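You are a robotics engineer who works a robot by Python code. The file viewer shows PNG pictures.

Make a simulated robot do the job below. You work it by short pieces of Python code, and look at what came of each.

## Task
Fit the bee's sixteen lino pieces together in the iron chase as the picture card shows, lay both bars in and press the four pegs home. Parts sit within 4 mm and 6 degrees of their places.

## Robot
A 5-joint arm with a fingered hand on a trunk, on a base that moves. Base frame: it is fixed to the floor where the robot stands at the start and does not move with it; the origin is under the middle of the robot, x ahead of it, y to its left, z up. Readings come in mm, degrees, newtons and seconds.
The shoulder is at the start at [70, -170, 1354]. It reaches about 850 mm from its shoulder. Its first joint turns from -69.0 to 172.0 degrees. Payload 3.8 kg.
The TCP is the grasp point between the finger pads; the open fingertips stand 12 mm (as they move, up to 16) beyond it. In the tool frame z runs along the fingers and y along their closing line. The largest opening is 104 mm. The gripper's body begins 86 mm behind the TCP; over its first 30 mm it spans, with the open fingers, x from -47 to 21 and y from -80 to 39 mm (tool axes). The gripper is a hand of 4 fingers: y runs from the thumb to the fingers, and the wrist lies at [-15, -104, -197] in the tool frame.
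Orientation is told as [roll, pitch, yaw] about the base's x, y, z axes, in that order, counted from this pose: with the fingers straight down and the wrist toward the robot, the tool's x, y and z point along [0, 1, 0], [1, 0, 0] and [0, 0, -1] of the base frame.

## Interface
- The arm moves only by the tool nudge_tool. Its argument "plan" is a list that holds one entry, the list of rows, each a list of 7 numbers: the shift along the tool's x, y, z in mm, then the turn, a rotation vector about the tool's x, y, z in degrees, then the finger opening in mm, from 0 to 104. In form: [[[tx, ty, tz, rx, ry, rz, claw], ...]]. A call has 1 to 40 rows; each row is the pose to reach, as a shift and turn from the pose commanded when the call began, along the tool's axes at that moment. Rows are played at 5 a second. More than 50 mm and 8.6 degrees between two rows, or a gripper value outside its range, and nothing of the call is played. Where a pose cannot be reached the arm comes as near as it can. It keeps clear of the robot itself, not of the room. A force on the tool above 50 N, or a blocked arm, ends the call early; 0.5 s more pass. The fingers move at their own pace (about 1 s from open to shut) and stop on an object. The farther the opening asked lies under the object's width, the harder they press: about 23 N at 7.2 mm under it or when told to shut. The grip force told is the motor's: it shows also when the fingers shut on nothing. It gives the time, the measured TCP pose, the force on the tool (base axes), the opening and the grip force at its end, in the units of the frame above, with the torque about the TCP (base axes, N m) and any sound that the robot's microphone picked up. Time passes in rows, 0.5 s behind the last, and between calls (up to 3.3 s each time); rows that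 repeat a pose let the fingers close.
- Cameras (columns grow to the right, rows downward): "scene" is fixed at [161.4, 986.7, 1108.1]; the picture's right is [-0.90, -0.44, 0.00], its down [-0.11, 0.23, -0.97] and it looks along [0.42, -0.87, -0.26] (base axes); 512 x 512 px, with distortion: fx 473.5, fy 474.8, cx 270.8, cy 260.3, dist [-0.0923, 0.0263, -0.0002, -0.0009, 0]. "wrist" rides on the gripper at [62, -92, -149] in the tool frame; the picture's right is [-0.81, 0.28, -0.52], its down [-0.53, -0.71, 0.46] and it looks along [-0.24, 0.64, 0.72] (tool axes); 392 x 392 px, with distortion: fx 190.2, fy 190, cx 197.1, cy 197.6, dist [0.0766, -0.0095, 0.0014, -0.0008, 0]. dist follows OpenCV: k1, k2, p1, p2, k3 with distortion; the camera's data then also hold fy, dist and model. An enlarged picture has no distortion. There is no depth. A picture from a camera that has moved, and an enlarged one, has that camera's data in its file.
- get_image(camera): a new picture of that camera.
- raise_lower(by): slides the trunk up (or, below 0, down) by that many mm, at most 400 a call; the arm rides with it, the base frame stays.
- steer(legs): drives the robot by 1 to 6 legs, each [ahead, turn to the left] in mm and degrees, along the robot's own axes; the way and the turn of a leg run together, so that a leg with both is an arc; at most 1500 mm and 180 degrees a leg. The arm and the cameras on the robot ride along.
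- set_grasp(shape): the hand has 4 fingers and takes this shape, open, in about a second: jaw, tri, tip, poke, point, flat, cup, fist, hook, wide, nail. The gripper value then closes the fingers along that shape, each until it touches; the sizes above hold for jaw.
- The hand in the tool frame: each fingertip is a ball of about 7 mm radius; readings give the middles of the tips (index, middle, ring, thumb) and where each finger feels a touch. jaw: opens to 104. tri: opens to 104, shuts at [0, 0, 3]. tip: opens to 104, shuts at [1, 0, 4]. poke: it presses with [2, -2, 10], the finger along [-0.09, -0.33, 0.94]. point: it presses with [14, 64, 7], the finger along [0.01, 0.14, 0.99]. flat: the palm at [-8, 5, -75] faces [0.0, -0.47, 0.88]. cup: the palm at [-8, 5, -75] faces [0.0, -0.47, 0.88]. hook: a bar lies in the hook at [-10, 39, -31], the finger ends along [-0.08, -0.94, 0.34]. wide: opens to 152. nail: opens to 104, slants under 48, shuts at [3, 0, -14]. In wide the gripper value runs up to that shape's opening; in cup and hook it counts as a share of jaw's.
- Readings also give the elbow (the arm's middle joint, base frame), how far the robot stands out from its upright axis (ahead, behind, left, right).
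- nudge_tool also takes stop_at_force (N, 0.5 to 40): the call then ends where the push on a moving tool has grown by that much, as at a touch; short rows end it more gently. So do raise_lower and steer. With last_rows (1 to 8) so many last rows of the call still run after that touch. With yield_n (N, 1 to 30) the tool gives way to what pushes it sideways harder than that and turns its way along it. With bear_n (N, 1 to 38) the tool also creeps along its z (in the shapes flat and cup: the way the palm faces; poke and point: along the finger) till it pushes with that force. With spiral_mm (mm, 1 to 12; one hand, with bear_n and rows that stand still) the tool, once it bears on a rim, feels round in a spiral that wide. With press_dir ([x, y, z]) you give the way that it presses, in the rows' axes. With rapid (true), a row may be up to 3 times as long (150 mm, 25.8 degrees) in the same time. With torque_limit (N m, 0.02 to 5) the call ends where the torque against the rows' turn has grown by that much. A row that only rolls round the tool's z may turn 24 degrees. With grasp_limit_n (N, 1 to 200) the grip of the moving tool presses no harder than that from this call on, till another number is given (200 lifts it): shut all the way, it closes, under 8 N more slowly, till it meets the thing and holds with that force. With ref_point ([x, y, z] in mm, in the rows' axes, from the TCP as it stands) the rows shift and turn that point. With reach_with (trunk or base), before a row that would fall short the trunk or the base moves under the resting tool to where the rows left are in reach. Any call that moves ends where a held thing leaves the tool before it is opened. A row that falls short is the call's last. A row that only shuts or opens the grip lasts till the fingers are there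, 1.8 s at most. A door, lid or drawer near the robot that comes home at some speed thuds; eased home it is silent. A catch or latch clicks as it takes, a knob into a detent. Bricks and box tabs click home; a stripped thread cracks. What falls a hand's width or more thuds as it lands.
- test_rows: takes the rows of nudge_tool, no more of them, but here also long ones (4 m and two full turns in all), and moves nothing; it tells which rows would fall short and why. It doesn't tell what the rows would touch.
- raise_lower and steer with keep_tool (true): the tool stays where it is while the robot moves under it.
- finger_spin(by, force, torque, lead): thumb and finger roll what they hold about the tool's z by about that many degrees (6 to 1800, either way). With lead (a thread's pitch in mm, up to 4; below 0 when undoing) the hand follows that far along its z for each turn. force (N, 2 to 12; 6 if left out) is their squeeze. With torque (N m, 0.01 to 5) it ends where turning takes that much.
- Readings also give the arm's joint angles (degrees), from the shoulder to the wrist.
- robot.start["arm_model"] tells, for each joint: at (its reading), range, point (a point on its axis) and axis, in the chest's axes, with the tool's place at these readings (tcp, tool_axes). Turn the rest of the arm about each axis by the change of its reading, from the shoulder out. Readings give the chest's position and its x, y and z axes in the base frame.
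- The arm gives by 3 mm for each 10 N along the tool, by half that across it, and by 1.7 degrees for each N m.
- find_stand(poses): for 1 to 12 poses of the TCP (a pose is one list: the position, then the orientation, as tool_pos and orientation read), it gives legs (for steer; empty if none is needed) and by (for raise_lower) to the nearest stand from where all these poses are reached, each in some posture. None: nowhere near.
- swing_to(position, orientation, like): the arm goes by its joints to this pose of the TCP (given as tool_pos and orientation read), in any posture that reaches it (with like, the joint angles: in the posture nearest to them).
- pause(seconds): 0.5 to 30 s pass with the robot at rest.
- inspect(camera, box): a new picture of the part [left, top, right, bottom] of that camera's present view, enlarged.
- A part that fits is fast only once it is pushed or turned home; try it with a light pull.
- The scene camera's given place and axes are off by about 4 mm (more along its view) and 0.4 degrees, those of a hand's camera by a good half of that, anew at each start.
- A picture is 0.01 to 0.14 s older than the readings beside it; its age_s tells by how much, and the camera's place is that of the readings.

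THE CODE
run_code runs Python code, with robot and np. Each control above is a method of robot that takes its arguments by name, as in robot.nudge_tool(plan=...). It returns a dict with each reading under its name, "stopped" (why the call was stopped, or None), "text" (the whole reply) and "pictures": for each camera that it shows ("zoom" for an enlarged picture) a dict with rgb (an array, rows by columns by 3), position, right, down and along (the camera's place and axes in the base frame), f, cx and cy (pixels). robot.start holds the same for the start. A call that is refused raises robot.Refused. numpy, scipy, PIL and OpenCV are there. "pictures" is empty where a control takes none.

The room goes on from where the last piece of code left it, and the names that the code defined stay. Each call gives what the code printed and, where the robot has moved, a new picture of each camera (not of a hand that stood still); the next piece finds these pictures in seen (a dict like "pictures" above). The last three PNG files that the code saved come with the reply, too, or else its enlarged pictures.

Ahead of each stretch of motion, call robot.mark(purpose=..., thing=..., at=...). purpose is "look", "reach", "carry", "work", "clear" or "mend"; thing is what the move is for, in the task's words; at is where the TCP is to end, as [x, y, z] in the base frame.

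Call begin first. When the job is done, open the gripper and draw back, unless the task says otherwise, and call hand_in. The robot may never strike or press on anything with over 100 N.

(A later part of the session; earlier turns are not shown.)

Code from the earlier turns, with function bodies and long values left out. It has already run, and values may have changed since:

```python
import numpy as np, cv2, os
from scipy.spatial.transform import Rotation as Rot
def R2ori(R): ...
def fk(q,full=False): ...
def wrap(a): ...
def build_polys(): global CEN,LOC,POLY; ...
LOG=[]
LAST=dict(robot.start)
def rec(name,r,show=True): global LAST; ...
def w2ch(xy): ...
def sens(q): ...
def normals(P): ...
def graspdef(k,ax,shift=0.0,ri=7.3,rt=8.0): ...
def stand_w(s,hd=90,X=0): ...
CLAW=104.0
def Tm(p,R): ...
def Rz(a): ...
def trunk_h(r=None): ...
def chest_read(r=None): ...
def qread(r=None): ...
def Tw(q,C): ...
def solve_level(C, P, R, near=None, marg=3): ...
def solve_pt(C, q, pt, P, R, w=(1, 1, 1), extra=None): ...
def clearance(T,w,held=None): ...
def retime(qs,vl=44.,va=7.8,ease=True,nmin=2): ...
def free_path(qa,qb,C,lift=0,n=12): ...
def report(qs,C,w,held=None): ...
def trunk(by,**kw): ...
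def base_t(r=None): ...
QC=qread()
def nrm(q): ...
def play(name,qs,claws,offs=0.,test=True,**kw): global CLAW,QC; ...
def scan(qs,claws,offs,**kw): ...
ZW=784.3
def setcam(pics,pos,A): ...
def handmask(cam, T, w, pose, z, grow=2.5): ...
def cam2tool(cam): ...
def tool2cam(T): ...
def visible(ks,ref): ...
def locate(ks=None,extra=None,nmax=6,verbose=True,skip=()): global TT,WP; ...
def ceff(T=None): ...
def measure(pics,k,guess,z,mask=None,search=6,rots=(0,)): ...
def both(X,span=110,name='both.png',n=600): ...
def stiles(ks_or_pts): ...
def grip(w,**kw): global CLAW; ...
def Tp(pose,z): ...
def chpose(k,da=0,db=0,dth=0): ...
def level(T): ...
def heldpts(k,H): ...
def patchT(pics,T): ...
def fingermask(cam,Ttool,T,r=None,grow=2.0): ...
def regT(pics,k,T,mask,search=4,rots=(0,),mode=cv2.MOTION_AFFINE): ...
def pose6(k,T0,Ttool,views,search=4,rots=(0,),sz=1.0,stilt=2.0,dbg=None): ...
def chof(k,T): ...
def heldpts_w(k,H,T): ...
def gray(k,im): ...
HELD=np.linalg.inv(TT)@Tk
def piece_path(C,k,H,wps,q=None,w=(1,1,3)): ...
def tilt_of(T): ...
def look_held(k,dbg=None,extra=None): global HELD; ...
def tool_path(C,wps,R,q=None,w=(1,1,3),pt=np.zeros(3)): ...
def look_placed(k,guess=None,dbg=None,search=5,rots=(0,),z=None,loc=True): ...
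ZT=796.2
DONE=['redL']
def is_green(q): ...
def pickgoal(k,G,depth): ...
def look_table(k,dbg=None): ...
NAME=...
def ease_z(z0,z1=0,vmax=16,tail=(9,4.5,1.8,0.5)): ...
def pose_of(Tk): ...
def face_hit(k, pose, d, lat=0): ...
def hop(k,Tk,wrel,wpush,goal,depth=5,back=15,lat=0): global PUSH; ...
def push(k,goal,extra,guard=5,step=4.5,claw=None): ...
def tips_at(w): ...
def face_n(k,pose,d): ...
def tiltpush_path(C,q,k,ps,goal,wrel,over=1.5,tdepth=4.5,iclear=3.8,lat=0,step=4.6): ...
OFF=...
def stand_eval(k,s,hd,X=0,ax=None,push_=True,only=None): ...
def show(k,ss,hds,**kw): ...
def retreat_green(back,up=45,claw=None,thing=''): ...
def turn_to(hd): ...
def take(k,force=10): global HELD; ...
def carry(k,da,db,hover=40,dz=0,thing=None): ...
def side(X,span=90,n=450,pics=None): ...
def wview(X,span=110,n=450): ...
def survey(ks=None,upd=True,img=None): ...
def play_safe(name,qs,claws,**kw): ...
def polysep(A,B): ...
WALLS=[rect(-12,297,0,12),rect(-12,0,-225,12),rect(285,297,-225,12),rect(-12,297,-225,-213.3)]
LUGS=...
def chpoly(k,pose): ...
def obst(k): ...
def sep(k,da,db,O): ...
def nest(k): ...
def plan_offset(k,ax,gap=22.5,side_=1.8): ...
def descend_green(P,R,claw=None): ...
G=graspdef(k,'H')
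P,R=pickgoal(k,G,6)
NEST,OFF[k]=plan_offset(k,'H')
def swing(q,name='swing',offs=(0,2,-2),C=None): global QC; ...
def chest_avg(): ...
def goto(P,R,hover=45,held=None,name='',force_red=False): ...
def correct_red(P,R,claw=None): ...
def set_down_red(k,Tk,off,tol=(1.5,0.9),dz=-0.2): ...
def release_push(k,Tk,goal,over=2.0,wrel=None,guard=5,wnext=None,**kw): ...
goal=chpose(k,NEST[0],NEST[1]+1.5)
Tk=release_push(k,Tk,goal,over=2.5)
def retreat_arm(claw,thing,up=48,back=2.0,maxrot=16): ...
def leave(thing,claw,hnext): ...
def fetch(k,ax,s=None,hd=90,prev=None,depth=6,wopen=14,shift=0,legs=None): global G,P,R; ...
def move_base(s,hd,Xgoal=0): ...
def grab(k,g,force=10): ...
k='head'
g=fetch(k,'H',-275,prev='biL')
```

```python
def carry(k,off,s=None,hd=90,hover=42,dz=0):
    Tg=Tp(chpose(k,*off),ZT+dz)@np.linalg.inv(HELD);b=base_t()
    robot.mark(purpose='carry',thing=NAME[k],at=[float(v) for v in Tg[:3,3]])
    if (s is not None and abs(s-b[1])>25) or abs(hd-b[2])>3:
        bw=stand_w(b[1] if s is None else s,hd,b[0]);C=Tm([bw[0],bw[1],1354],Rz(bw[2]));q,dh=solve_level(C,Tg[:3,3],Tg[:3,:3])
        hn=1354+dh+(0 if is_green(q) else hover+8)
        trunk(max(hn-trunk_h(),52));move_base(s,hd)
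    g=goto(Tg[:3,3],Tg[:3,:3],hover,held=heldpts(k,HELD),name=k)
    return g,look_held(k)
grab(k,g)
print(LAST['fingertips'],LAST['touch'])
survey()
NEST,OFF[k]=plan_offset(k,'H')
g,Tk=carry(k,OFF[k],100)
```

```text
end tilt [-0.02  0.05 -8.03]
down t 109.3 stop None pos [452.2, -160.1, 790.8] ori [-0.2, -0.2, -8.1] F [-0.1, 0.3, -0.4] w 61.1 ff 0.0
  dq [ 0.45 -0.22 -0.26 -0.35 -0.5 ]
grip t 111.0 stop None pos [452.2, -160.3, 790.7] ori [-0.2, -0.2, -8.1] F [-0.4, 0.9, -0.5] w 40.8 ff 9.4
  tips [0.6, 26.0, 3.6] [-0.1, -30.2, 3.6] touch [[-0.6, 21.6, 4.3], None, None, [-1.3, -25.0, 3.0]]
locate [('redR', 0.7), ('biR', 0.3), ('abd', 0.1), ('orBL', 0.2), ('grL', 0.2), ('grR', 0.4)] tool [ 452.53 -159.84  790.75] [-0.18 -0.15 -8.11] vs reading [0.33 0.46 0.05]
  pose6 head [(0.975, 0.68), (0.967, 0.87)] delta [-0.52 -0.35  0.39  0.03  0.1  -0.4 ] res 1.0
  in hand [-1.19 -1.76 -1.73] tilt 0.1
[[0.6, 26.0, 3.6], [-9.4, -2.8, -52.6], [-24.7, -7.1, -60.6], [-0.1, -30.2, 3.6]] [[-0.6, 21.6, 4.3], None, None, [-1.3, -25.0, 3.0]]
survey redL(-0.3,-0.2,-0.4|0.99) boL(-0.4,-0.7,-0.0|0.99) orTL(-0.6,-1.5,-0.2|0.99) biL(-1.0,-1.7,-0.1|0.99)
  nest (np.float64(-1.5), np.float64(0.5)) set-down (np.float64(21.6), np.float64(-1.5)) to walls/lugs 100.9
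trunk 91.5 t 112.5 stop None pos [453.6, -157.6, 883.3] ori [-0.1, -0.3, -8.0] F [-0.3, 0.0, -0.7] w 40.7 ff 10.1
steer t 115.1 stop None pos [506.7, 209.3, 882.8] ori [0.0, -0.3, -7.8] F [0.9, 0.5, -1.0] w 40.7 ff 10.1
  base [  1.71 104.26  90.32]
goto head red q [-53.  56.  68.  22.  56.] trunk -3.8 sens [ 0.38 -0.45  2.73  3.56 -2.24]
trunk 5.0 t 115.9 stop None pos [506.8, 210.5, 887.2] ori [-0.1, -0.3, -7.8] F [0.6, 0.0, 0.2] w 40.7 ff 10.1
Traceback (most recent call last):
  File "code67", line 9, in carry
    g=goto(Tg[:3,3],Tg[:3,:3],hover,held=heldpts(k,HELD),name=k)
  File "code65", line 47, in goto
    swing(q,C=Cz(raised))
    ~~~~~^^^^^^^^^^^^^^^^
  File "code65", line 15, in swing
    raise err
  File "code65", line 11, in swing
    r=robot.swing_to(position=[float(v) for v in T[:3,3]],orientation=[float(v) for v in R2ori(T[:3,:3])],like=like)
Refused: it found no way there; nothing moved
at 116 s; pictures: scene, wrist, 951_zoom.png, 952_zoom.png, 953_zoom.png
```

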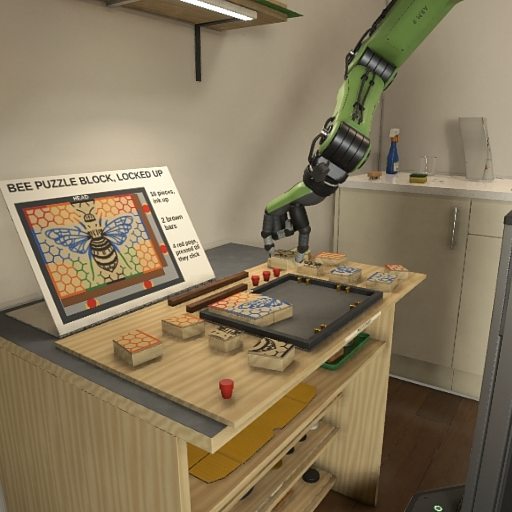

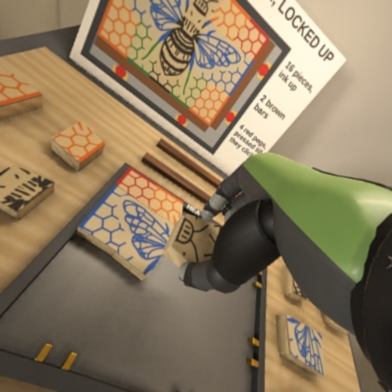

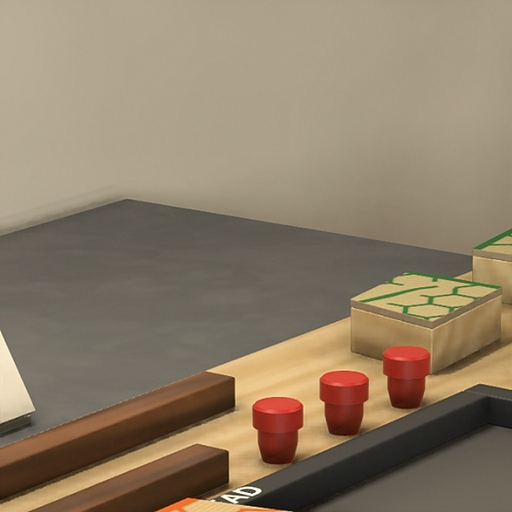

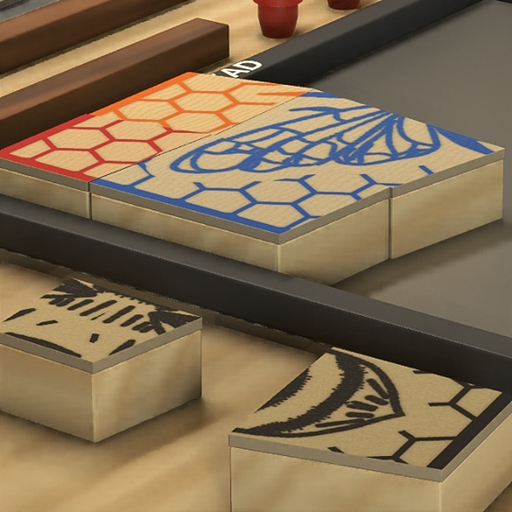

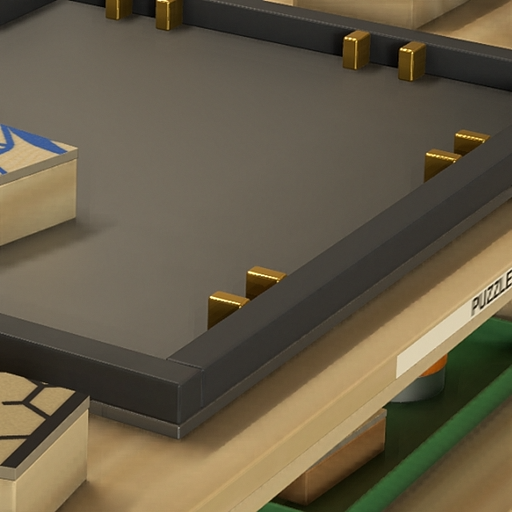

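```python
def glide(q,C,held=None,claw=None,lift=10,vl=22,va=6,name='glide'):
    qs=retime(free_path(QC,q,C,lift=lift),vl=vl,va=va);w=CLAW if held is None else LAST['gripper_width']
    report(qs,C,w,held);assert len(qs)<=40
    assert min(clearance(Tw(q_,C),w,held)[0] for q_ in qs)>ZT+5
    claw=CLAW if claw is None else claw
    oo=np.arange(-3,3.1,0.75);s=np.array(scan(qs,claw,oo));print('  scan',s);assert (s==0).any()
    o=oo[s==0].mean();o=0 if abs(o)<0.5 else o
    r=play(name,qs,claw,o*np.minimum(1,(np.arange(len(qs))+1)/2));return 'out of reach' not in r['text']
Tg=Tp(chpose(k,*OFF[k]),ZT)@np.linalg.inv(HELD)
C=chest_avg();q,dh=solve_level(C,Tg[:3,3],Tg[:3,:3]);print(dh)
print(glide(q,C,heldpts(k,HELD)))
Tk=look_held(k)
```

```text
-50.146601004214936
rows 18 lowest [864.0, 863.0, 861.0, 859.0, 857.0, 855.0, 853.0, 850.0, 848.0, 845.0, 842.0, 839.0, 836.0, 833.0, 829.0, 826.0, 824.0, 823.0] card 189.0 tilt 9.0 elbow X,z max 473.0 1317.0
  scan [0 0 0 0 0 3 5 6 7]
glide t 120.0 stop None pos [578.0, 160.6, 845.4] ori [-0.3, 0.0, 81.6] F [0.5, -0.1, 0.2] w 40.0 ff 10.0
  dq [-0.15  0.3   0.53 -0.74  0.21]
True
  skip orTL 0.9 0.75
locate [('biL', 0.3), ('boL', 0.4), ('redL', 0.3), ('thor', 0.3), ('orTR', 0.6)] tool [578.41 160.81 844.66] [-0.37  0.01 81.47] vs reading [ 0.41  0.21 -0.74]
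  pose6 head [(0.96, 0.68), (0.968, 0.69)] delta [-0.12 -0.11  0.03 -0.25  0.23  1.04] res 1.2
  in chase [18.61 -1.62 50.22  0.91] tilt 0.5 in hand [-1.09 -1.89 -1.76]
at 120 s; pictures: scene, wrist, 981_zoom.png, 983_zoom.png, 984_zoom.png
```

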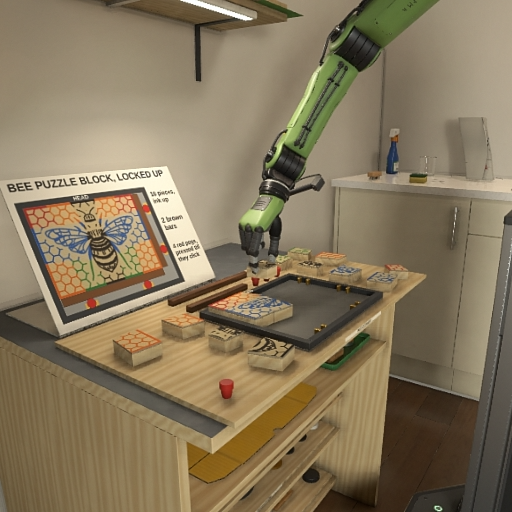

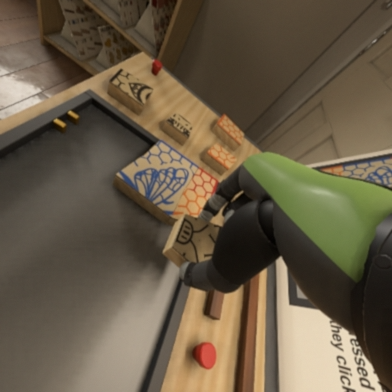

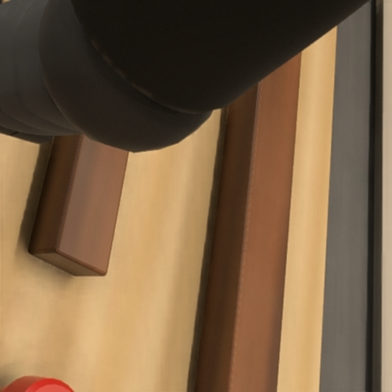

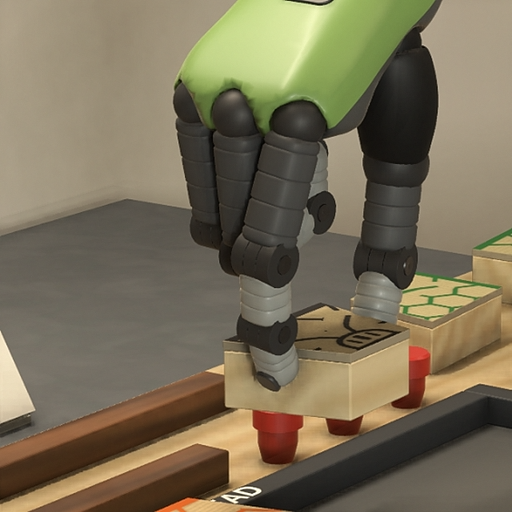

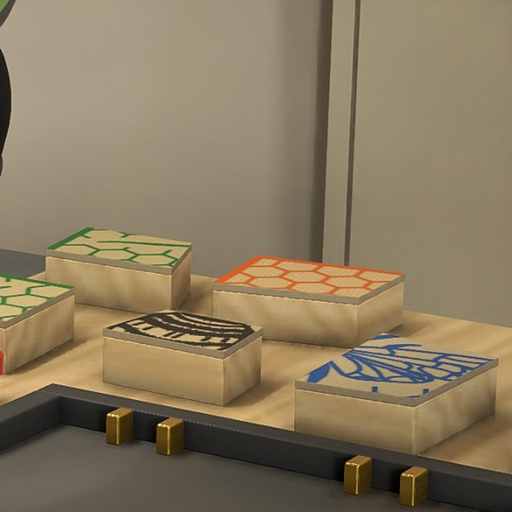

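```python
Tk=set_down_red(k,Tk,OFF[k])
goal=chpose(k,NEST[0],NEST[1]+1.0)
Tk=release_push(k,Tk,goal,over=2.2)
survey(img='top.png')
```

```text
band centre -1.125
trim t 120.9 stop None pos [578.8, 157.5, 840.8] ori [-0.3, -0.6, 80.7] F [0.1, -0.1, 0.1] w 39.3 ff 9.9
  dq [ 0.16 -0.08 -0.34  0.43  0.01]
  skip orTL 0.94 0.78
locate [('biL', 0.3), ('boL', 0.4), ('redL', 0.3), ('thor', 0.3), ('orTR', 0.6)] tool [578.64 157.66 840.51] [-0.22 -0.68 80.64] vs reading [-0.16  0.16 -0.29]
  pose6 head [(0.953, 0.68), (0.968, 0.73)] delta [-0.55 -0.18  0.12  0.2   0.39 -1.76] res 1.9
  in chase [21.98 -1.45 46.17 -1.68] tilt 0.6 in hand [-0.57 -2.16 -1.88]
  clearance 1.8
trunk -46.4 t 124.2 stop None pos [578.8, 159.7, 795.0] ori [-0.4, -0.8, 80.6] F [-0.4, 0.2, 1.5] w 39.8 ff 9.9
locate [('biL', 0.3), ('orTL', 0.1), ('boL', 0.5), ('redL', 0.3), ('thor', 0.4), ('orTR', 0.7)] tool [578.53 158.29 794.23] [-0.36 -0.73 80.56] vs reading [-0.27 -1.41 -0.77]
  pose6 head [(0.974, 0.67), (0.99, 0.71)] delta [ 0.58  0.21  0.2  -0.38 -0.31  0.52] res 0.9
  in chase [21.08 -1.13  0.09 -1.25] tilt 0.1 in hand [-1.11 -1.86 -2.08]
  angles [[-14.0, 4.4, -5.9], [-14.1, 3.4, -4.7]] err 0.01
release+push t 127.9 stop None pos [580.3, 182.5, 804.6] ori [3.1, -13.8, 85.1] F [0.0, -0.8, 0.3] w 53.3 ff 0.1
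  dq [-0.44  0.5   0.47 -0.2   0.59]
  tips [-0.4, 32.9, 3.8] [0.4, -35.6, 2.6] [None, None, None, [-1.6, -29.1, 4.2]]
locate [('biL', 0.3), ('orTL', 0.2), ('boL', 0.3), ('redL', 0.1), ('thor', 0.4), ('orTR', 0.2)] tool [580.54 182.85 802.67] [  3.19 -13.93  85.01] vs reading [ 0.24  0.35 -1.93]
  pose6 head [(0.93, 0.7), (0.978, 0.75)] delta [-1.77  0.15  0.27  0.   -0.   -0.3 ] res 1.5
  placed head [-1.38 -0.27  0.27 -0.3 ] tilt 0.0
survey redL(-0.4,-0.2,-0.2|0.99) boL(-0.4,-0.7,0.0|0.99) orTL(-0.7,-1.5,-0.2|0.98) biL(-1.0,-1.7,-0.1|0.98) head(-1.6,-0.2,-0.1|0.98)
at 128 s; pictures: scene, wrist, top.png
```

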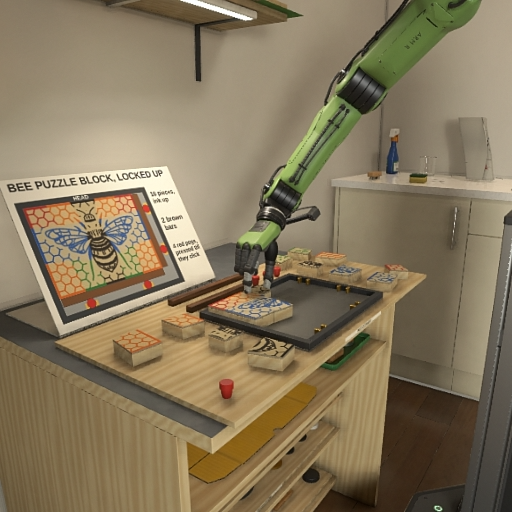

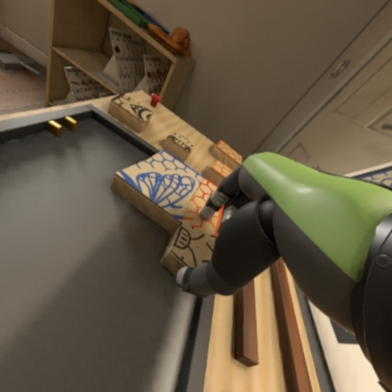

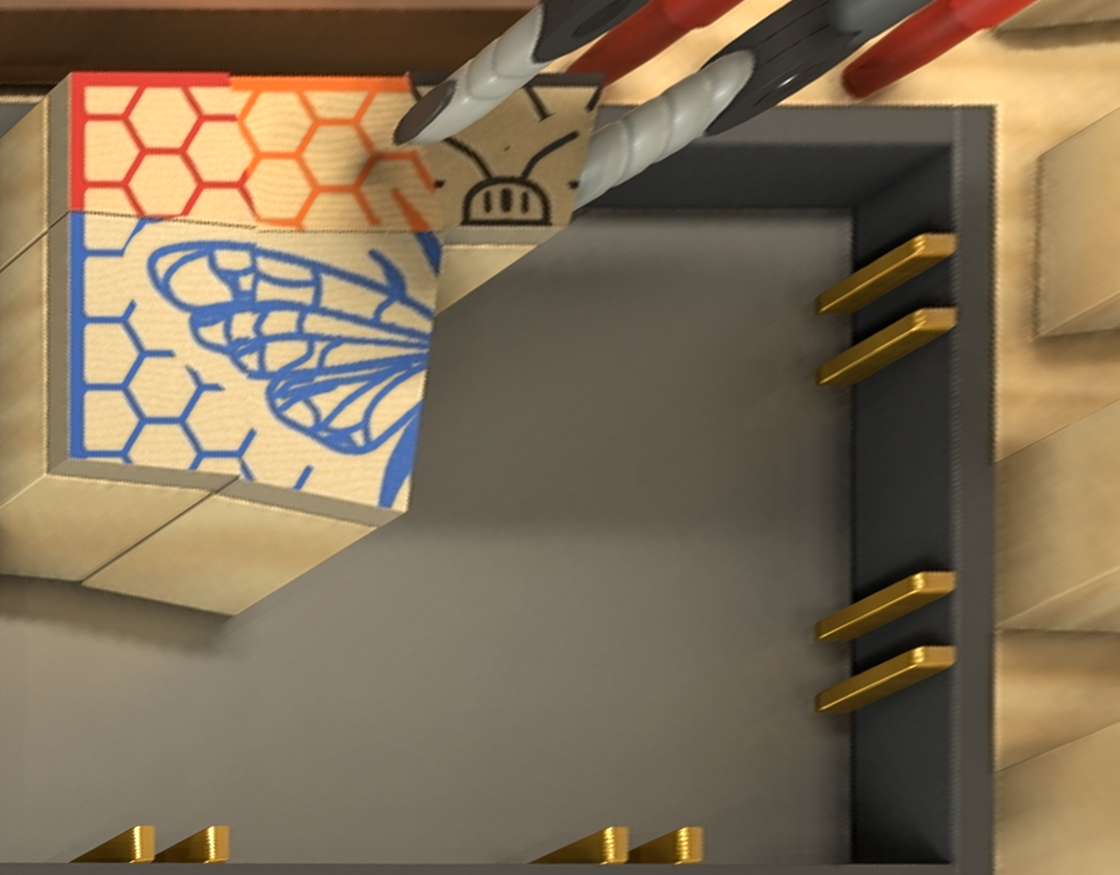

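```python
def goto(P,R,hover=45,held=None,name='',force_red=False):
    P=np.array(P,float);C=chest_avg();q,dh=solve_level(C,P,R)
    green=is_green(q) and not force_red
    up=dh if green else dh+hover
    print('goto',name,'green' if green else 'red','q',q.round(),'trunk',round(up,1),'sens',sens(q))
    assert trunk_h()+up<1485
    w=CLAW if held is None else LAST['gripper_width']
    def Cz(z): C2=C.copy();C2[2,3]+=z;return C2
    def cand(hv): return solve_pt(Cz(dh),q,np.zeros(3),P+[0,0,hv],R,(1,1,3)) if green else q
    def low(qh,z):
        cl=np.array([clearance(Tw(q_,Cz(z)),w,held) for q_ in QC+np.linspace(0,1,16)[:,None]*(qh-QC)]);return cl.min(0)
    pre=up if up>(3 if green else 8) else 0
    z0=clearance(Tw(QC,C),w,held)[0]
    if z0+pre<ZT+12: pre=max(pre,ZT+(14 if held is None else 26)-z0)
    if pre>0: trunk(pre)
    ok=False
    for h in ((hover,hover+15,hover+30) if green else (0,)):
        lo=low(cand(h),pre)
        if lo[0]>ZT+7 and lo[1]>20:
            try: swing(cand(h),offs=(0,) if green else (0,2,-2),C=Cz(pre));ok=True;break
            except robot.Refused as e: print('  swing refused',h)
    if not ok: assert glide(cand(hover),Cz(pre),held)
    rest=up-pre
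    if rest<-3 and (green or rest<-30): trunk(rest)
    return green
def plan_offset(k,ax,gap=22.5,side_=1.8):
    O=obst(k);na,nb=nest(k);na=max(na,-1.3)
    if ax=='H':
        da=na+gap/abs(normals(LOC[k])[3][0][0]);db=nb
        while sep(k,da,db,O+WALLS[:1])<side_: db-=0.2
    else:
        db=nb-gap/abs(normals(LOC[k])[0][0][1]);da=na-6
        while sep(k,da,db,O+WALLS[1:2])<side_: da+=0.2
    print('  nest',(float(na),float(nb)),'set-down',(round(float(da),1),round(float(db),1)),'to walls/lugs',round(sep(k,da,db,WALLS[2:]+LUGS),1))
    return (na,nb),(da,db)
k='orTR';g=fetch(k,'H',prev='head')
grab(k,g);survey()
NEST,OFF[k]=plan_offset(k,'H')
g,Tk=carry(k,OFF[k])
```

```text
retreat rot [ 0.  2.  5.  7.  9. 10.] low [783. 791. 805. 818. 827. 830.]
retreat t 129.4 stop None pos [579.0, 179.5, 849.4] ori [10.7, -12.5, 89.1] F [1.0, -0.3, -0.2] w 65.1 ff 0.0
  dq [ 0.47 -0.76 -0.48  0.16 -0.88]
goto orTR green q [  3.  36.  64. -75. 100.] trunk -13.9 sens [  0.93   0.5  -13.16  -1.18   0.68]
rows 23 lowest [829.0, 829.0, 830.0, 830.0, 830.0, 830.0, 830.0, 830.0, 829.0, 829.0, 828.0, 828.0, 828.0, 827.0, 827.0, 826.0, 826.0, 826.0, 825.0, 825.0, 825.0, 826.0, 826.0] card 130.0 tilt 16.0 elbow X,z max 474.0 1254.0
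  scan [3 0 0 0 0 0 0 0 0]
glide t 134.5 stop None pos [626.5, 372.4, 839.8] ori [-0.3, -2.5, -22.9] F [-0.2, -0.4, -0.5] w 65.1 ff 0.1
  dq [-0.01 -0.14  0.4  -0.32  0.  ]
trunk -13.9 t 135.3 stop None pos [626.4, 371.6, 825.7] ori [-0.3, -2.5, -22.8] F [-0.3, 0.3, 0.5] w 65.1 ff 0.1
locate [('orBR', 0.9), ('thor', 0.7), ('orTR', 0.4), ('boL', 0.8), ('biL', 0.4)] tool [627.59 371.25 825.55] [ -0.19  -2.5  -22.89] vs reading [ 1.19 -0.35 -0.15]
  to go [  1.24  -2.05 -35.26] yaw -0.0
  end tilt [ -0.01  -0.06 -22.93]
down t 136.8 stop None pos [627.6, 369.4, 790.1] ori [-0.6, 0.1, -22.9] F [-0.5, 0.1, -0.7] w 65.1 ff 0.2
  dq [ 0.39 -0.03 -0.37 -0.14 -0.52]
grip t 138.1 stop None pos [627.5, 369.4, 790.2] ori [-0.6, 0.1, -22.9] F [0.5, -0.2, -0.4] w 46.8 ff 9.9
  tips [0.4, 29.8, 4.1] [-0.1, -32.1, 2.7] touch [[-0.2, 24.5, 3.9], None, None, [-0.6, -25.5, 3.0]]
  skip orTL 0.1 0.48
locate [('orBR', 0.7), ('thor', 0.6), ('boL', 0.6), ('biL', 0.3)] tool [628.02 369.28 789.69] [ -0.49   0.07 -22.89] vs reading [ 0.52 -0.12 -0.51]
  pose6 orTR [(0.923, 0.73), (0.967, 0.68)] delta [-1.02  0.93  0.42 -0.25  0.18  0.16] res 2.0
  in hand [ 0.67 -0.26 -2.82] tilt 0.3
survey redL(-0.4,-0.2,-0.2|0.99) boL(-0.5,-0.7,-0.0|0.99) orTL(-0.7,-1.5,-0.1|0.99) biL(-1.0,-1.7,-0.1|0.98) head(-1.6,-0.2,-0.3|0.92)
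  nest (-1.3, 0.5) set-down (21.8, -1.5) to walls/lugs 49.7
goto orTR red q [-46.  45.  56.  23.  54.] trunk 100.9 sens [ 0.32 -0.63  4.36  4.83 -3.13]
trunk 100.9 t 139.8 stop None pos [628.0, 370.4, 889.1] ori [-0.2, 0.1, -22.9] F [-0.3, 0.0, -0.4] w 44.8 ff 10.1
rows 20 lowest [870.0, 868.0, 866.0, 864.0, 861.0, 859.0, 856.0, 854.0, 851.0, 848.0, 845.0, 841.0, 837.0, 833.0, 828.0, 824.0, 821.0, 818.0, 816.0, 815.0] card 161.0 tilt 5.0 elbow X,z max 430.0 1284.0
  scan [0 0 0 0 0 0 0 0 0]
glide t 144.2 stop None pos [570.8, 106.4, 832.9] ori [-0.1, -0.4, 69.3] F [-0.5, -0.1, -1.2] w 44.4 ff 9.7
  dq [ 0.59 -0.48 -1.08  0.89 -0.47]
locate [('head', 0.5), ('biL', 0.3), ('orTL', 0.3), ('boL', 0.3), ('redL', 0.2), ('thor', 0.5)] tool [570.42 106.26 832.72] [-0.11 -0.36 69.26] vs reading [-0.38 -0.14 -0.18]
  pose6 orTR [(0.939, 0.72), (0.971, 0.86)] delta [ 0.52  0.03 -0.07 -0.28 -0.23  0.35] res 1.4
  in chase [22.31 -0.92 39.27  0.18] tilt 0.3 in hand [ 0.2  -0.05 -2.76]
at 144 s; pictures: scene, wrist, 1128_zoom.png, 1130_zoom.png, 1131_zoom.png
```

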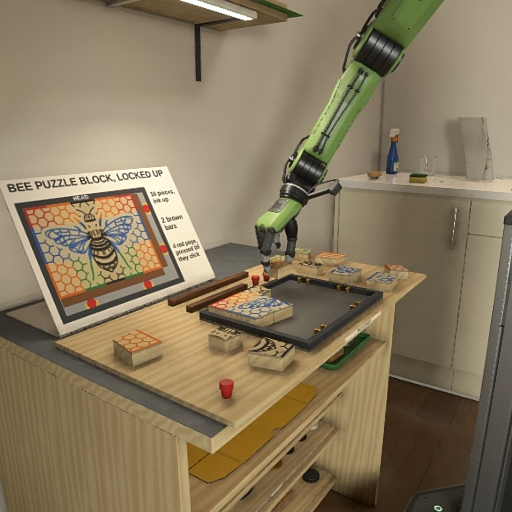

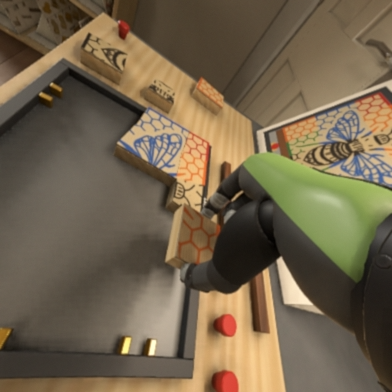

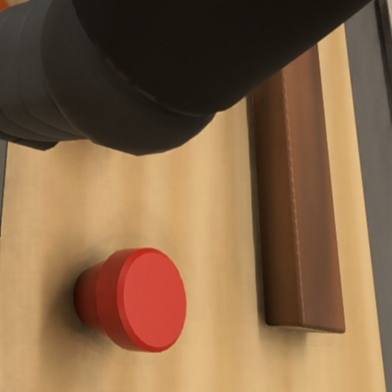

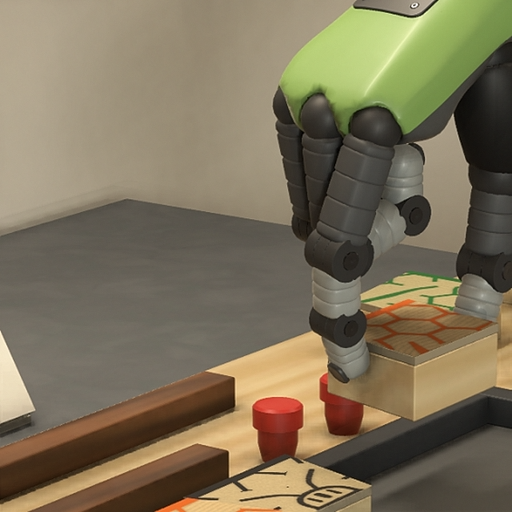

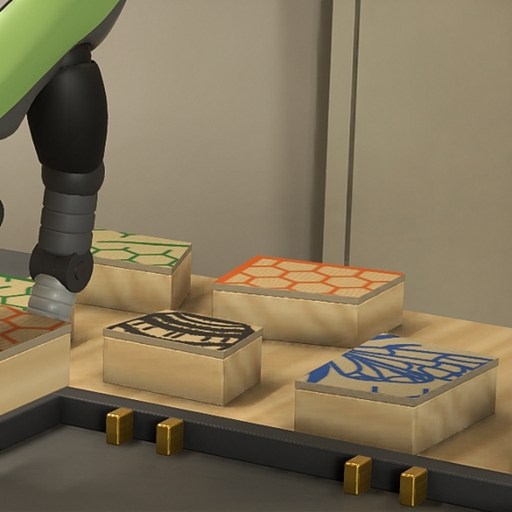

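```python
Tk=set_down_red(k,Tk,OFF[k])
goal=chpose(k,NEST[0],NEST[1]+1.0)
Tk=release_push(k,Tk,goal,over=1.8)
survey(img='top.png')
```

```text
clearance 1.3
trunk -39.5 t 147.1 stop None pos [570.4, 106.4, 793.3] ori [-0.2, -0.3, 69.2] F [-0.3, 0.4, -0.4] w 44.4 ff 10.0
locate [('head', 0.7), ('biL', 0.3), ('orTL', 0.3), ('boL', 0.4), ('redL', 0.3), ('thor', 0.5)] tool [570.04 106.51 793.86] [-0.16 -0.29 69.15] vs reading [-0.36  0.11  0.56]
  pose6 orTR [(0.942, 0.71), (0.981, 0.86)] delta [-0.2   0.17 -0.09  0.19  0.19 -0.6 ] res 1.3
  in chase [21.98 -1.56  0.32 -0.53] tilt 0.2 in hand [ 0.45  0.04 -2.66]
  angles [[-13.2, 4.2, -5.2], [-13.2, 3.8, -4.9]] err 0.01
release+push t 150.8 stop None pos [577.5, 130.2, 802.1] ori [3.6, -13.3, 73.7] F [0.9, 0.2, 0.3] w 58.3 ff 0.0
  dq [-0.36  0.18  0.15 -0.03  0.52]
  tips [-0.2, 36.7, 3.2] [-0.2, -37.1, 2.1] None
locate [('head', 0.2), ('biL', 0.3), ('orTL', 0.2), ('boL', 0.3), ('redL', 0.2), ('thor', 0.4)] tool [577.2  130.61 802.33] [  3.58 -13.29  73.65] vs reading [-0.3   0.41  0.23]
  pose6 orTR [(0.994, 0.82), (0.983, 0.94)] delta [-1.72  0.72 -0.09  0.    0.04 -0.11] res 1.1
  placed orTR [-1.75 -0.31 -0.09 -0.11] tilt 0.0
survey redL(-0.4,-0.2,-0.2|0.99) boL(-0.4,-0.7,-0.0|0.99) orTL(-0.7,-1.5,-0.1|0.99) biL(-1.0,-1.7,-0.1|0.98) head(-1.6,-0.1,-0.3|0.91) orTR(-1.7,-0.4,0.0|0.98)
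at 151 s; pictures: scene, wrist, top.png
```

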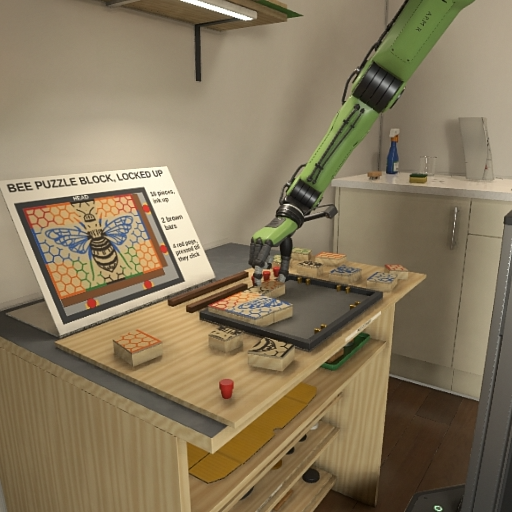

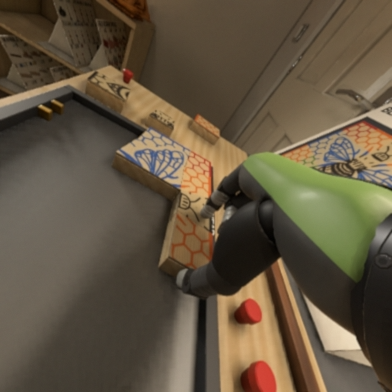

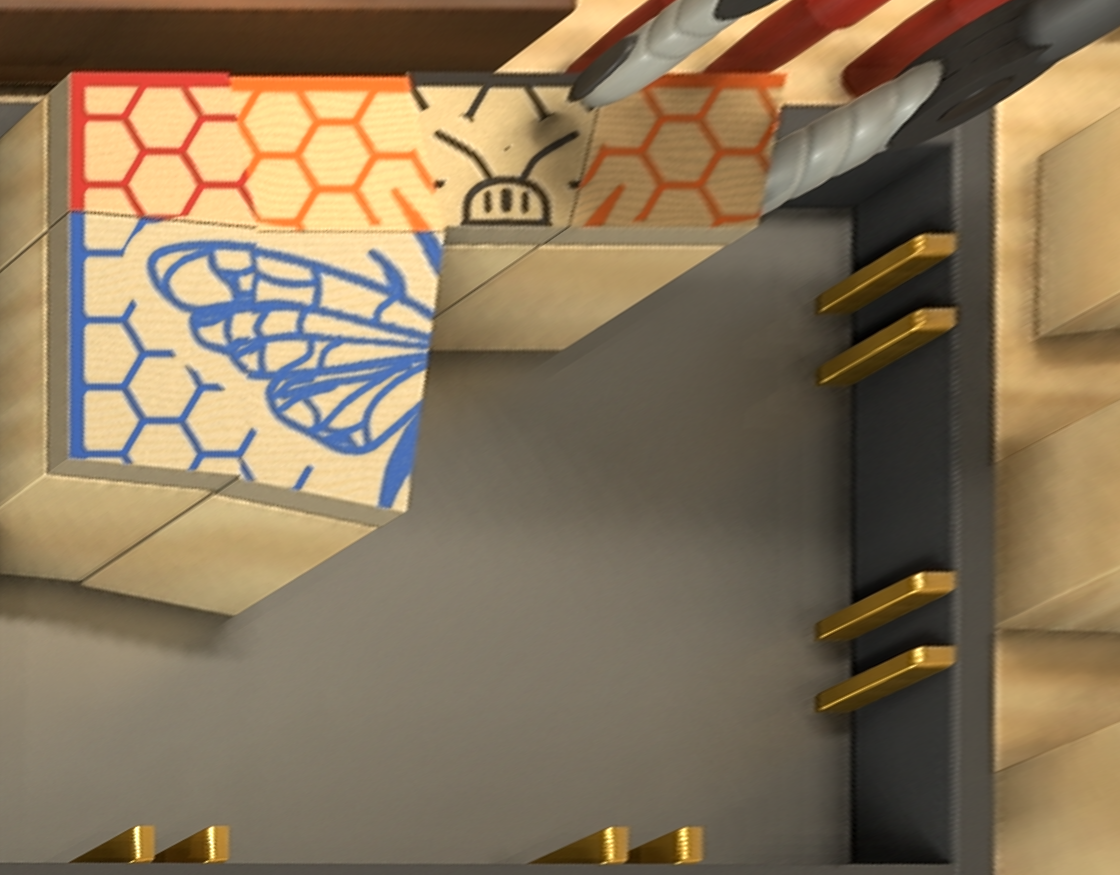

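```python
def set_down_green(k,Tk,off,dz=-0.3,away=(0,0)):
    C=ceff();c0=chof(k,Tk);zs=ease_z(c0[2],dz)
    qs=piece_path(C,k,HELD,[(off[0]+np.clip(z/22,0,1)*away[0],off[1]+np.clip(z/22,0,1)*away[1],z,0) for z in zs])
    print('  tilts',[round(float(tilt_of(Tw(q_,C)@HELD)),1) for q_ in qs])
    play('down',qs,0);return look_held(k)
k='thor';g=fetch(k,'V',prev='orTR',wopen=15)
grab(k,g);survey()
NEST,OFF[k]=plan_offset(k,'V')
g,Tk=carry(k,OFF[k],hover=40)
```

```text
retreat rot [0. 2. 4. 7. 8. 9.] low [785. 793. 806. 820. 828. 831.]
retreat t 152.3 stop None pos [575.3, 129.8, 848.4] ori [10.0, -10.7, 77.9] F [-0.8, 0.0, 0.4] w 53.8 ff 0.1
  dq [ 0.07  0.08  0.17 -0.06 -0.26]
goto thor red q [-53.  87. 101. -11.  88.] trunk -149.9 sens [ 0.76  0.1   1.17 -0.12 -0.  ]
swing t 154.6 stop None pos [536.5, 383.6, 969.3] ori [0.0, 0.4, 81.0] F [1.0, -1.0, 0.8] w 53.8 ff 0.0
  goal [536.   383.35 970.24] [-0.    0.   80.78] dq [-0.32  0.48  0.06 -0.07  0.42]
trunk -149.9 t 156.9 stop None pos [535.5, 383.5, 821.6] ori [0.1, 0.0, 81.0] F [0.3, -0.3, 0.0] w 53.8 ff 0.1
  skip orBR 0.29 0.57
locate [('boL', 0.3), ('tail', 0.5), ('thor', 0.4)] tool [535.25 383.42 820.73] [ 0.02 -0.04 80.89] vs reading [-0.25 -0.08 -0.87]
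  to go [  0.75  -0.06 -30.44] yaw -0.1
trunk -30.4 t 159.3 stop None pos [535.4, 383.1, 791.0] ori [0.1, 0.0, 81.0] F [0.4, 0.2, 1.1] w 53.8 ff 0.0
grip t 161.0 stop None pos [535.4, 383.0, 791.0] ori [0.1, 0.0, 81.0] F [-0.5, -0.8, -0.1] w 32.2 ff 9.8
  tips [0.0, 21.6, 3.3] [-0.4, -25.1, 2.5] touch [[-0.4, 18.5, 4.4], None, None, [-0.4, -20.6, 3.1]]
  skip orBR 0.14 0.89
locate [('tail', 0.5)] tool [535.36 383.04 789.55] [ 0.17 -0.05 80.94] vs reading [-0.04  0.04 -1.45]
  pose6 thor [(0.987, 0.66), (0.99, 0.73)] delta [-0.45 -2.24  0.   -0.14  0.27  0.15] res 1.5
  in hand [-0.48 -2.74 -2.55] tilt 0.3
survey redL(-0.4,-0.3,-0.2|0.99) boL(-0.4,-0.7,-0.0|0.99) orTL(-0.9,-1.4,-0.0|0.98) biL(-1.0,-1.7,-0.1|0.98) head(-1.6,-0.2,-0.1|0.99) orTR(-1.7,-0.4,-0.0|0.98)
  nest (-1.0, 0.0) set-down (-2.2, -22.5) to walls/lugs 96.0
goto thor green q [-47.  48. 107. -72. 123.] trunk 98.7 sens [ -0.37   0.99 -12.24   5.19  -3.16]
trunk 98.7 t 162.7 stop None pos [536.6, 383.2, 889.4] ori [0.1, 0.0, 81.0] F [-0.4, -0.2, -0.6] w 32.1 ff 9.9
swing t 164.9 stop None pos [519.8, 189.0, 833.0] ori [1.6, -3.1, -8.6] F [0.3, 0.2, 0.5] w 32.1 ff 10.3
  goal [520.62 189.3  833.66] [ 1.46 -3.04 -8.64] dq [-0.2   0.2   0.17  0.06  0.31]
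  skip head 0.91 0.64
locate [('biL', 0.3), ('boL', 0.3), ('orTL', 0.4), ('redL', 0.3)] tool [520.42 189.84 833.95] [ 1.64 -2.96 -8.68] vs reading [0.62 0.84 0.95]
  pose6 thor [(0.989, 0.66), (0.989, 0.79)] delta [ 0.21 -0.19 -0.24 -0.21  0.18 -0.29] res 0.8
  in chase [ -2.47 -22.67  39.9   -0.18] tilt 3.0 in hand [-0.64 -2.51 -2.3 ]
at 165 s; pictures: scene, wrist, 1243_zoom.png, 1244_zoom.png, 1245_zoom.png
```

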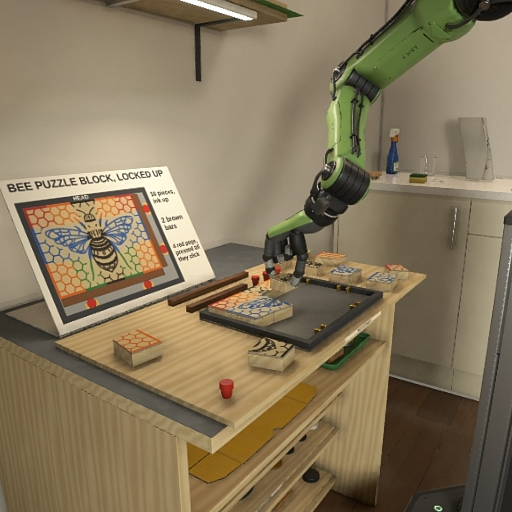

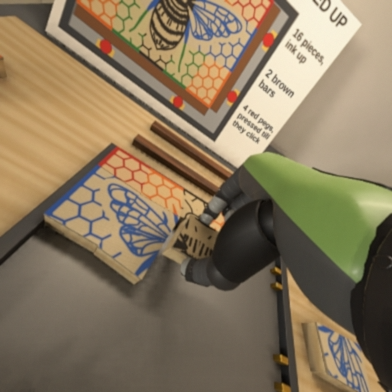

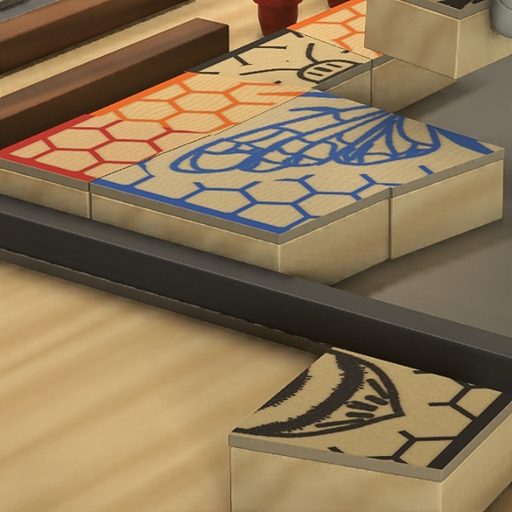

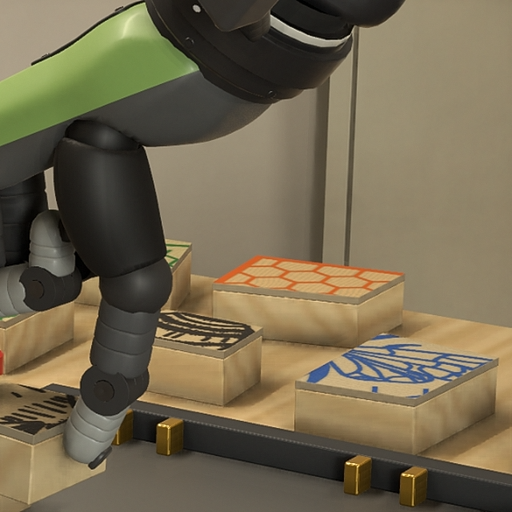

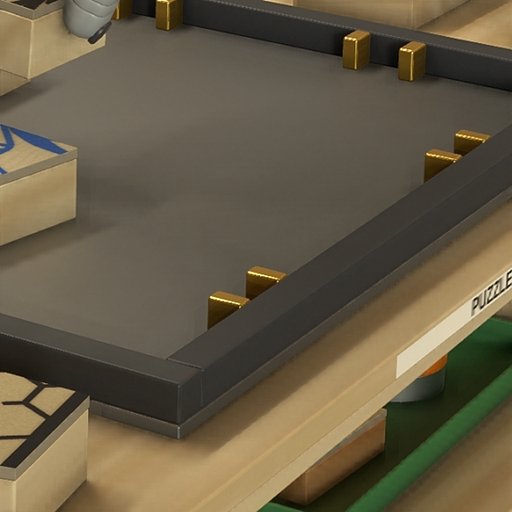

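```python
def hop(k,Tk,wrel,wpush,goal,depth=7,back=14.5,lat=0,raise_end=0):
    global PUSH
    C=ceff();R=level(TT);P0=TT[:3,3].copy();ps=pose_of(Tk)
    d=goal[:2]-ps[:2];L=np.linalg.norm(d);d/=L
    tip=np.array([0.2,wpush/2+6.8,3.8]);hit=face_hit(k,ps,d,lat)
    t1=np.r_[hit-d*back,ZT-depth];t0=TT[:3,:3]@tip+P0
    top=ZT+7+4.5;D=t1-t0
    wp=[t0+[0,0,(top-t0[2])*.35],np.r_[t0[:2],top-2]]+[np.r_[t0[:2]+D[:2]*s,z] for s,z in((.12,top),(.38,top+1),(.68,top+1),(.92,top-1),(1,top-8),(1,t1[2]+2.5),(1,t1[2]))]
    qs=np.r_[[QC],tool_path(C,wp,R,pt=tip)];cl=[wrel]*3+[wpush]*(len(qs)-3)
    print('  tilts',[round(float(np.degrees(np.arccos(-Tw(q_,C)[2,2]))),1) for q_ in qs])
    T=Tw(qs[-1],C);th=T[:3,:3]@[0,-wpush/2-8,2.6]+T[:3,3];print('  thumb ends at',w2ch(th[:2])[0],'bottom above wall',round(th[2]-8-ZW,1))
    robot.mark(purpose='work',thing=NAME[k],at=[float(v) for v in T[:3,3]+np.r_[d*(L+back-11),0]])
    r=play('hop',qs,cl);print('  tips',r['fingertips'][0],r['fingertips'][3],r.get('touch'))
    PUSH=dict(tip=tip,R=R,depth=depth,lat=lat)
    if k not in DONE: DONE.append(k)
OFF[k]=(-2.3,-25)
Tk=set_down_green(k,Tk,OFF[k],away=(1.5,0))
goal=chpose(k,NEST[0]-0.5,NEST[1])
hop(k,Tk,46,34,goal)
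Tk=look_placed(k,pose_of(Tk))
Tk=push(k,goal,4.0)
survey(img='top.png')
```

```text
tilts [2.1, 1.1, 0.1, 0.2, 0.4, 0.5, 0.5]
down t 166.5 stop None pos [517.3, 189.6, 794.6] ori [-0.4, -0.1, -8.7] F [0.2, -0.7, 2.6] w 32.1 ff 10.1
  dq [ 0.5  -0.32 -0.08 -0.7  -0.41]
locate [('biL', 0.4), ('boL', 0.3), ('orTL', 0.3), ('redL', 0.4), ('head', 0.2)] tool [517.64 189.69 793.53] [-0.44 -0.08 -8.76] vs reading [ 0.34  0.09 -1.07]
  pose6 thor [(0.992, 0.66), (0.988, 0.79)] delta [ 0.12 -0.22  0.    0.53 -0.16 -0.06] res 1.4
  in chase [ -1.79 -25.12  -0.37  -0.39] tilt 0.2 in hand [-0.85 -2.36 -2.3 ]
  tilts [0.5, 0.4, 1.1, 0.7, 0.4, 1.9, 3.3, 4.2, 4.7, 4.9]
  thumb ends at [ 124.17 -172.02] bottom above wall 2.0
hop t 169.8 stop None pos [458.9, 197.1, 794.5] ori [-1.0, 4.8, -8.5] F [0.3, 0.5, 0.1] w 35.1 ff 0.0
  dq [-0.55  0.26  0.22  0.7   0.45]
  tips [0.4, 24.1, 3.4] [-0.1, -25.3, 2.3] None
locate [('biL', 0.3), ('boL', 0.2), ('orTL', 0.3), ('redL', 0.2), ('head', 0.4)] tool [459.03 197.54 795.11] [-1.08  4.81 -8.55] vs reading [0.13 0.44 0.61]
  pose6 thor [(0.976, 0.37), (0.938, 0.83)] delta [ 0.13 -0.29  0.34  0.03 -0.52  1.05] res 2.8
  placed thor [ -1.52 -24.95   0.34   0.66] tilt 0.5
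push t 171.9 stop None pos [487.0, 194.5, 794.0] ori [-1.2, 2.2, -8.9] F [-2.4, 0.4, 0.4] w 34.5 ff 0.1
  dq [ 0.45 -0.2  -0.06 -0.48 -0.51]
  tips [0.1, 23.4, 3.9] [-0.1, -25.3, 2.3] [[0.8, 34.3, -2.4], None, None, None]
locate [('biL', 0.3), ('boL', 0.4), ('orTL', 0.3), ('redL', 0.2), ('head', 0.5)] tool [486.89 194.4  793.82] [-1.06  2.14 -8.92] vs reading [-0.11 -0.1  -0.18]
  pose6 thor [(0.999, 0.32), (0.967, 0.74)] delta [-0.78 -1.27 -0.06 -0.1   0.18 -2.81] res 1.2
  placed thor [-0.13 -0.58 -0.06 -2.81] tilt 0.2
survey redL(-0.4,-0.2,-0.2|0.99) boL(-0.5,-0.7,-0.0|0.99) orTL(-0.7,-1.5,-0.1|0.99) biL(-1.0,-1.7,-0.1|0.99) head(-1.6,-0.1,-0.3|0.92) orTR(-1.7,-0.5,-0.1|0.99) thor(-0.1,-0.7,-2.8|0.99)
at 172 s; pictures: scene, wrist, top.png
```

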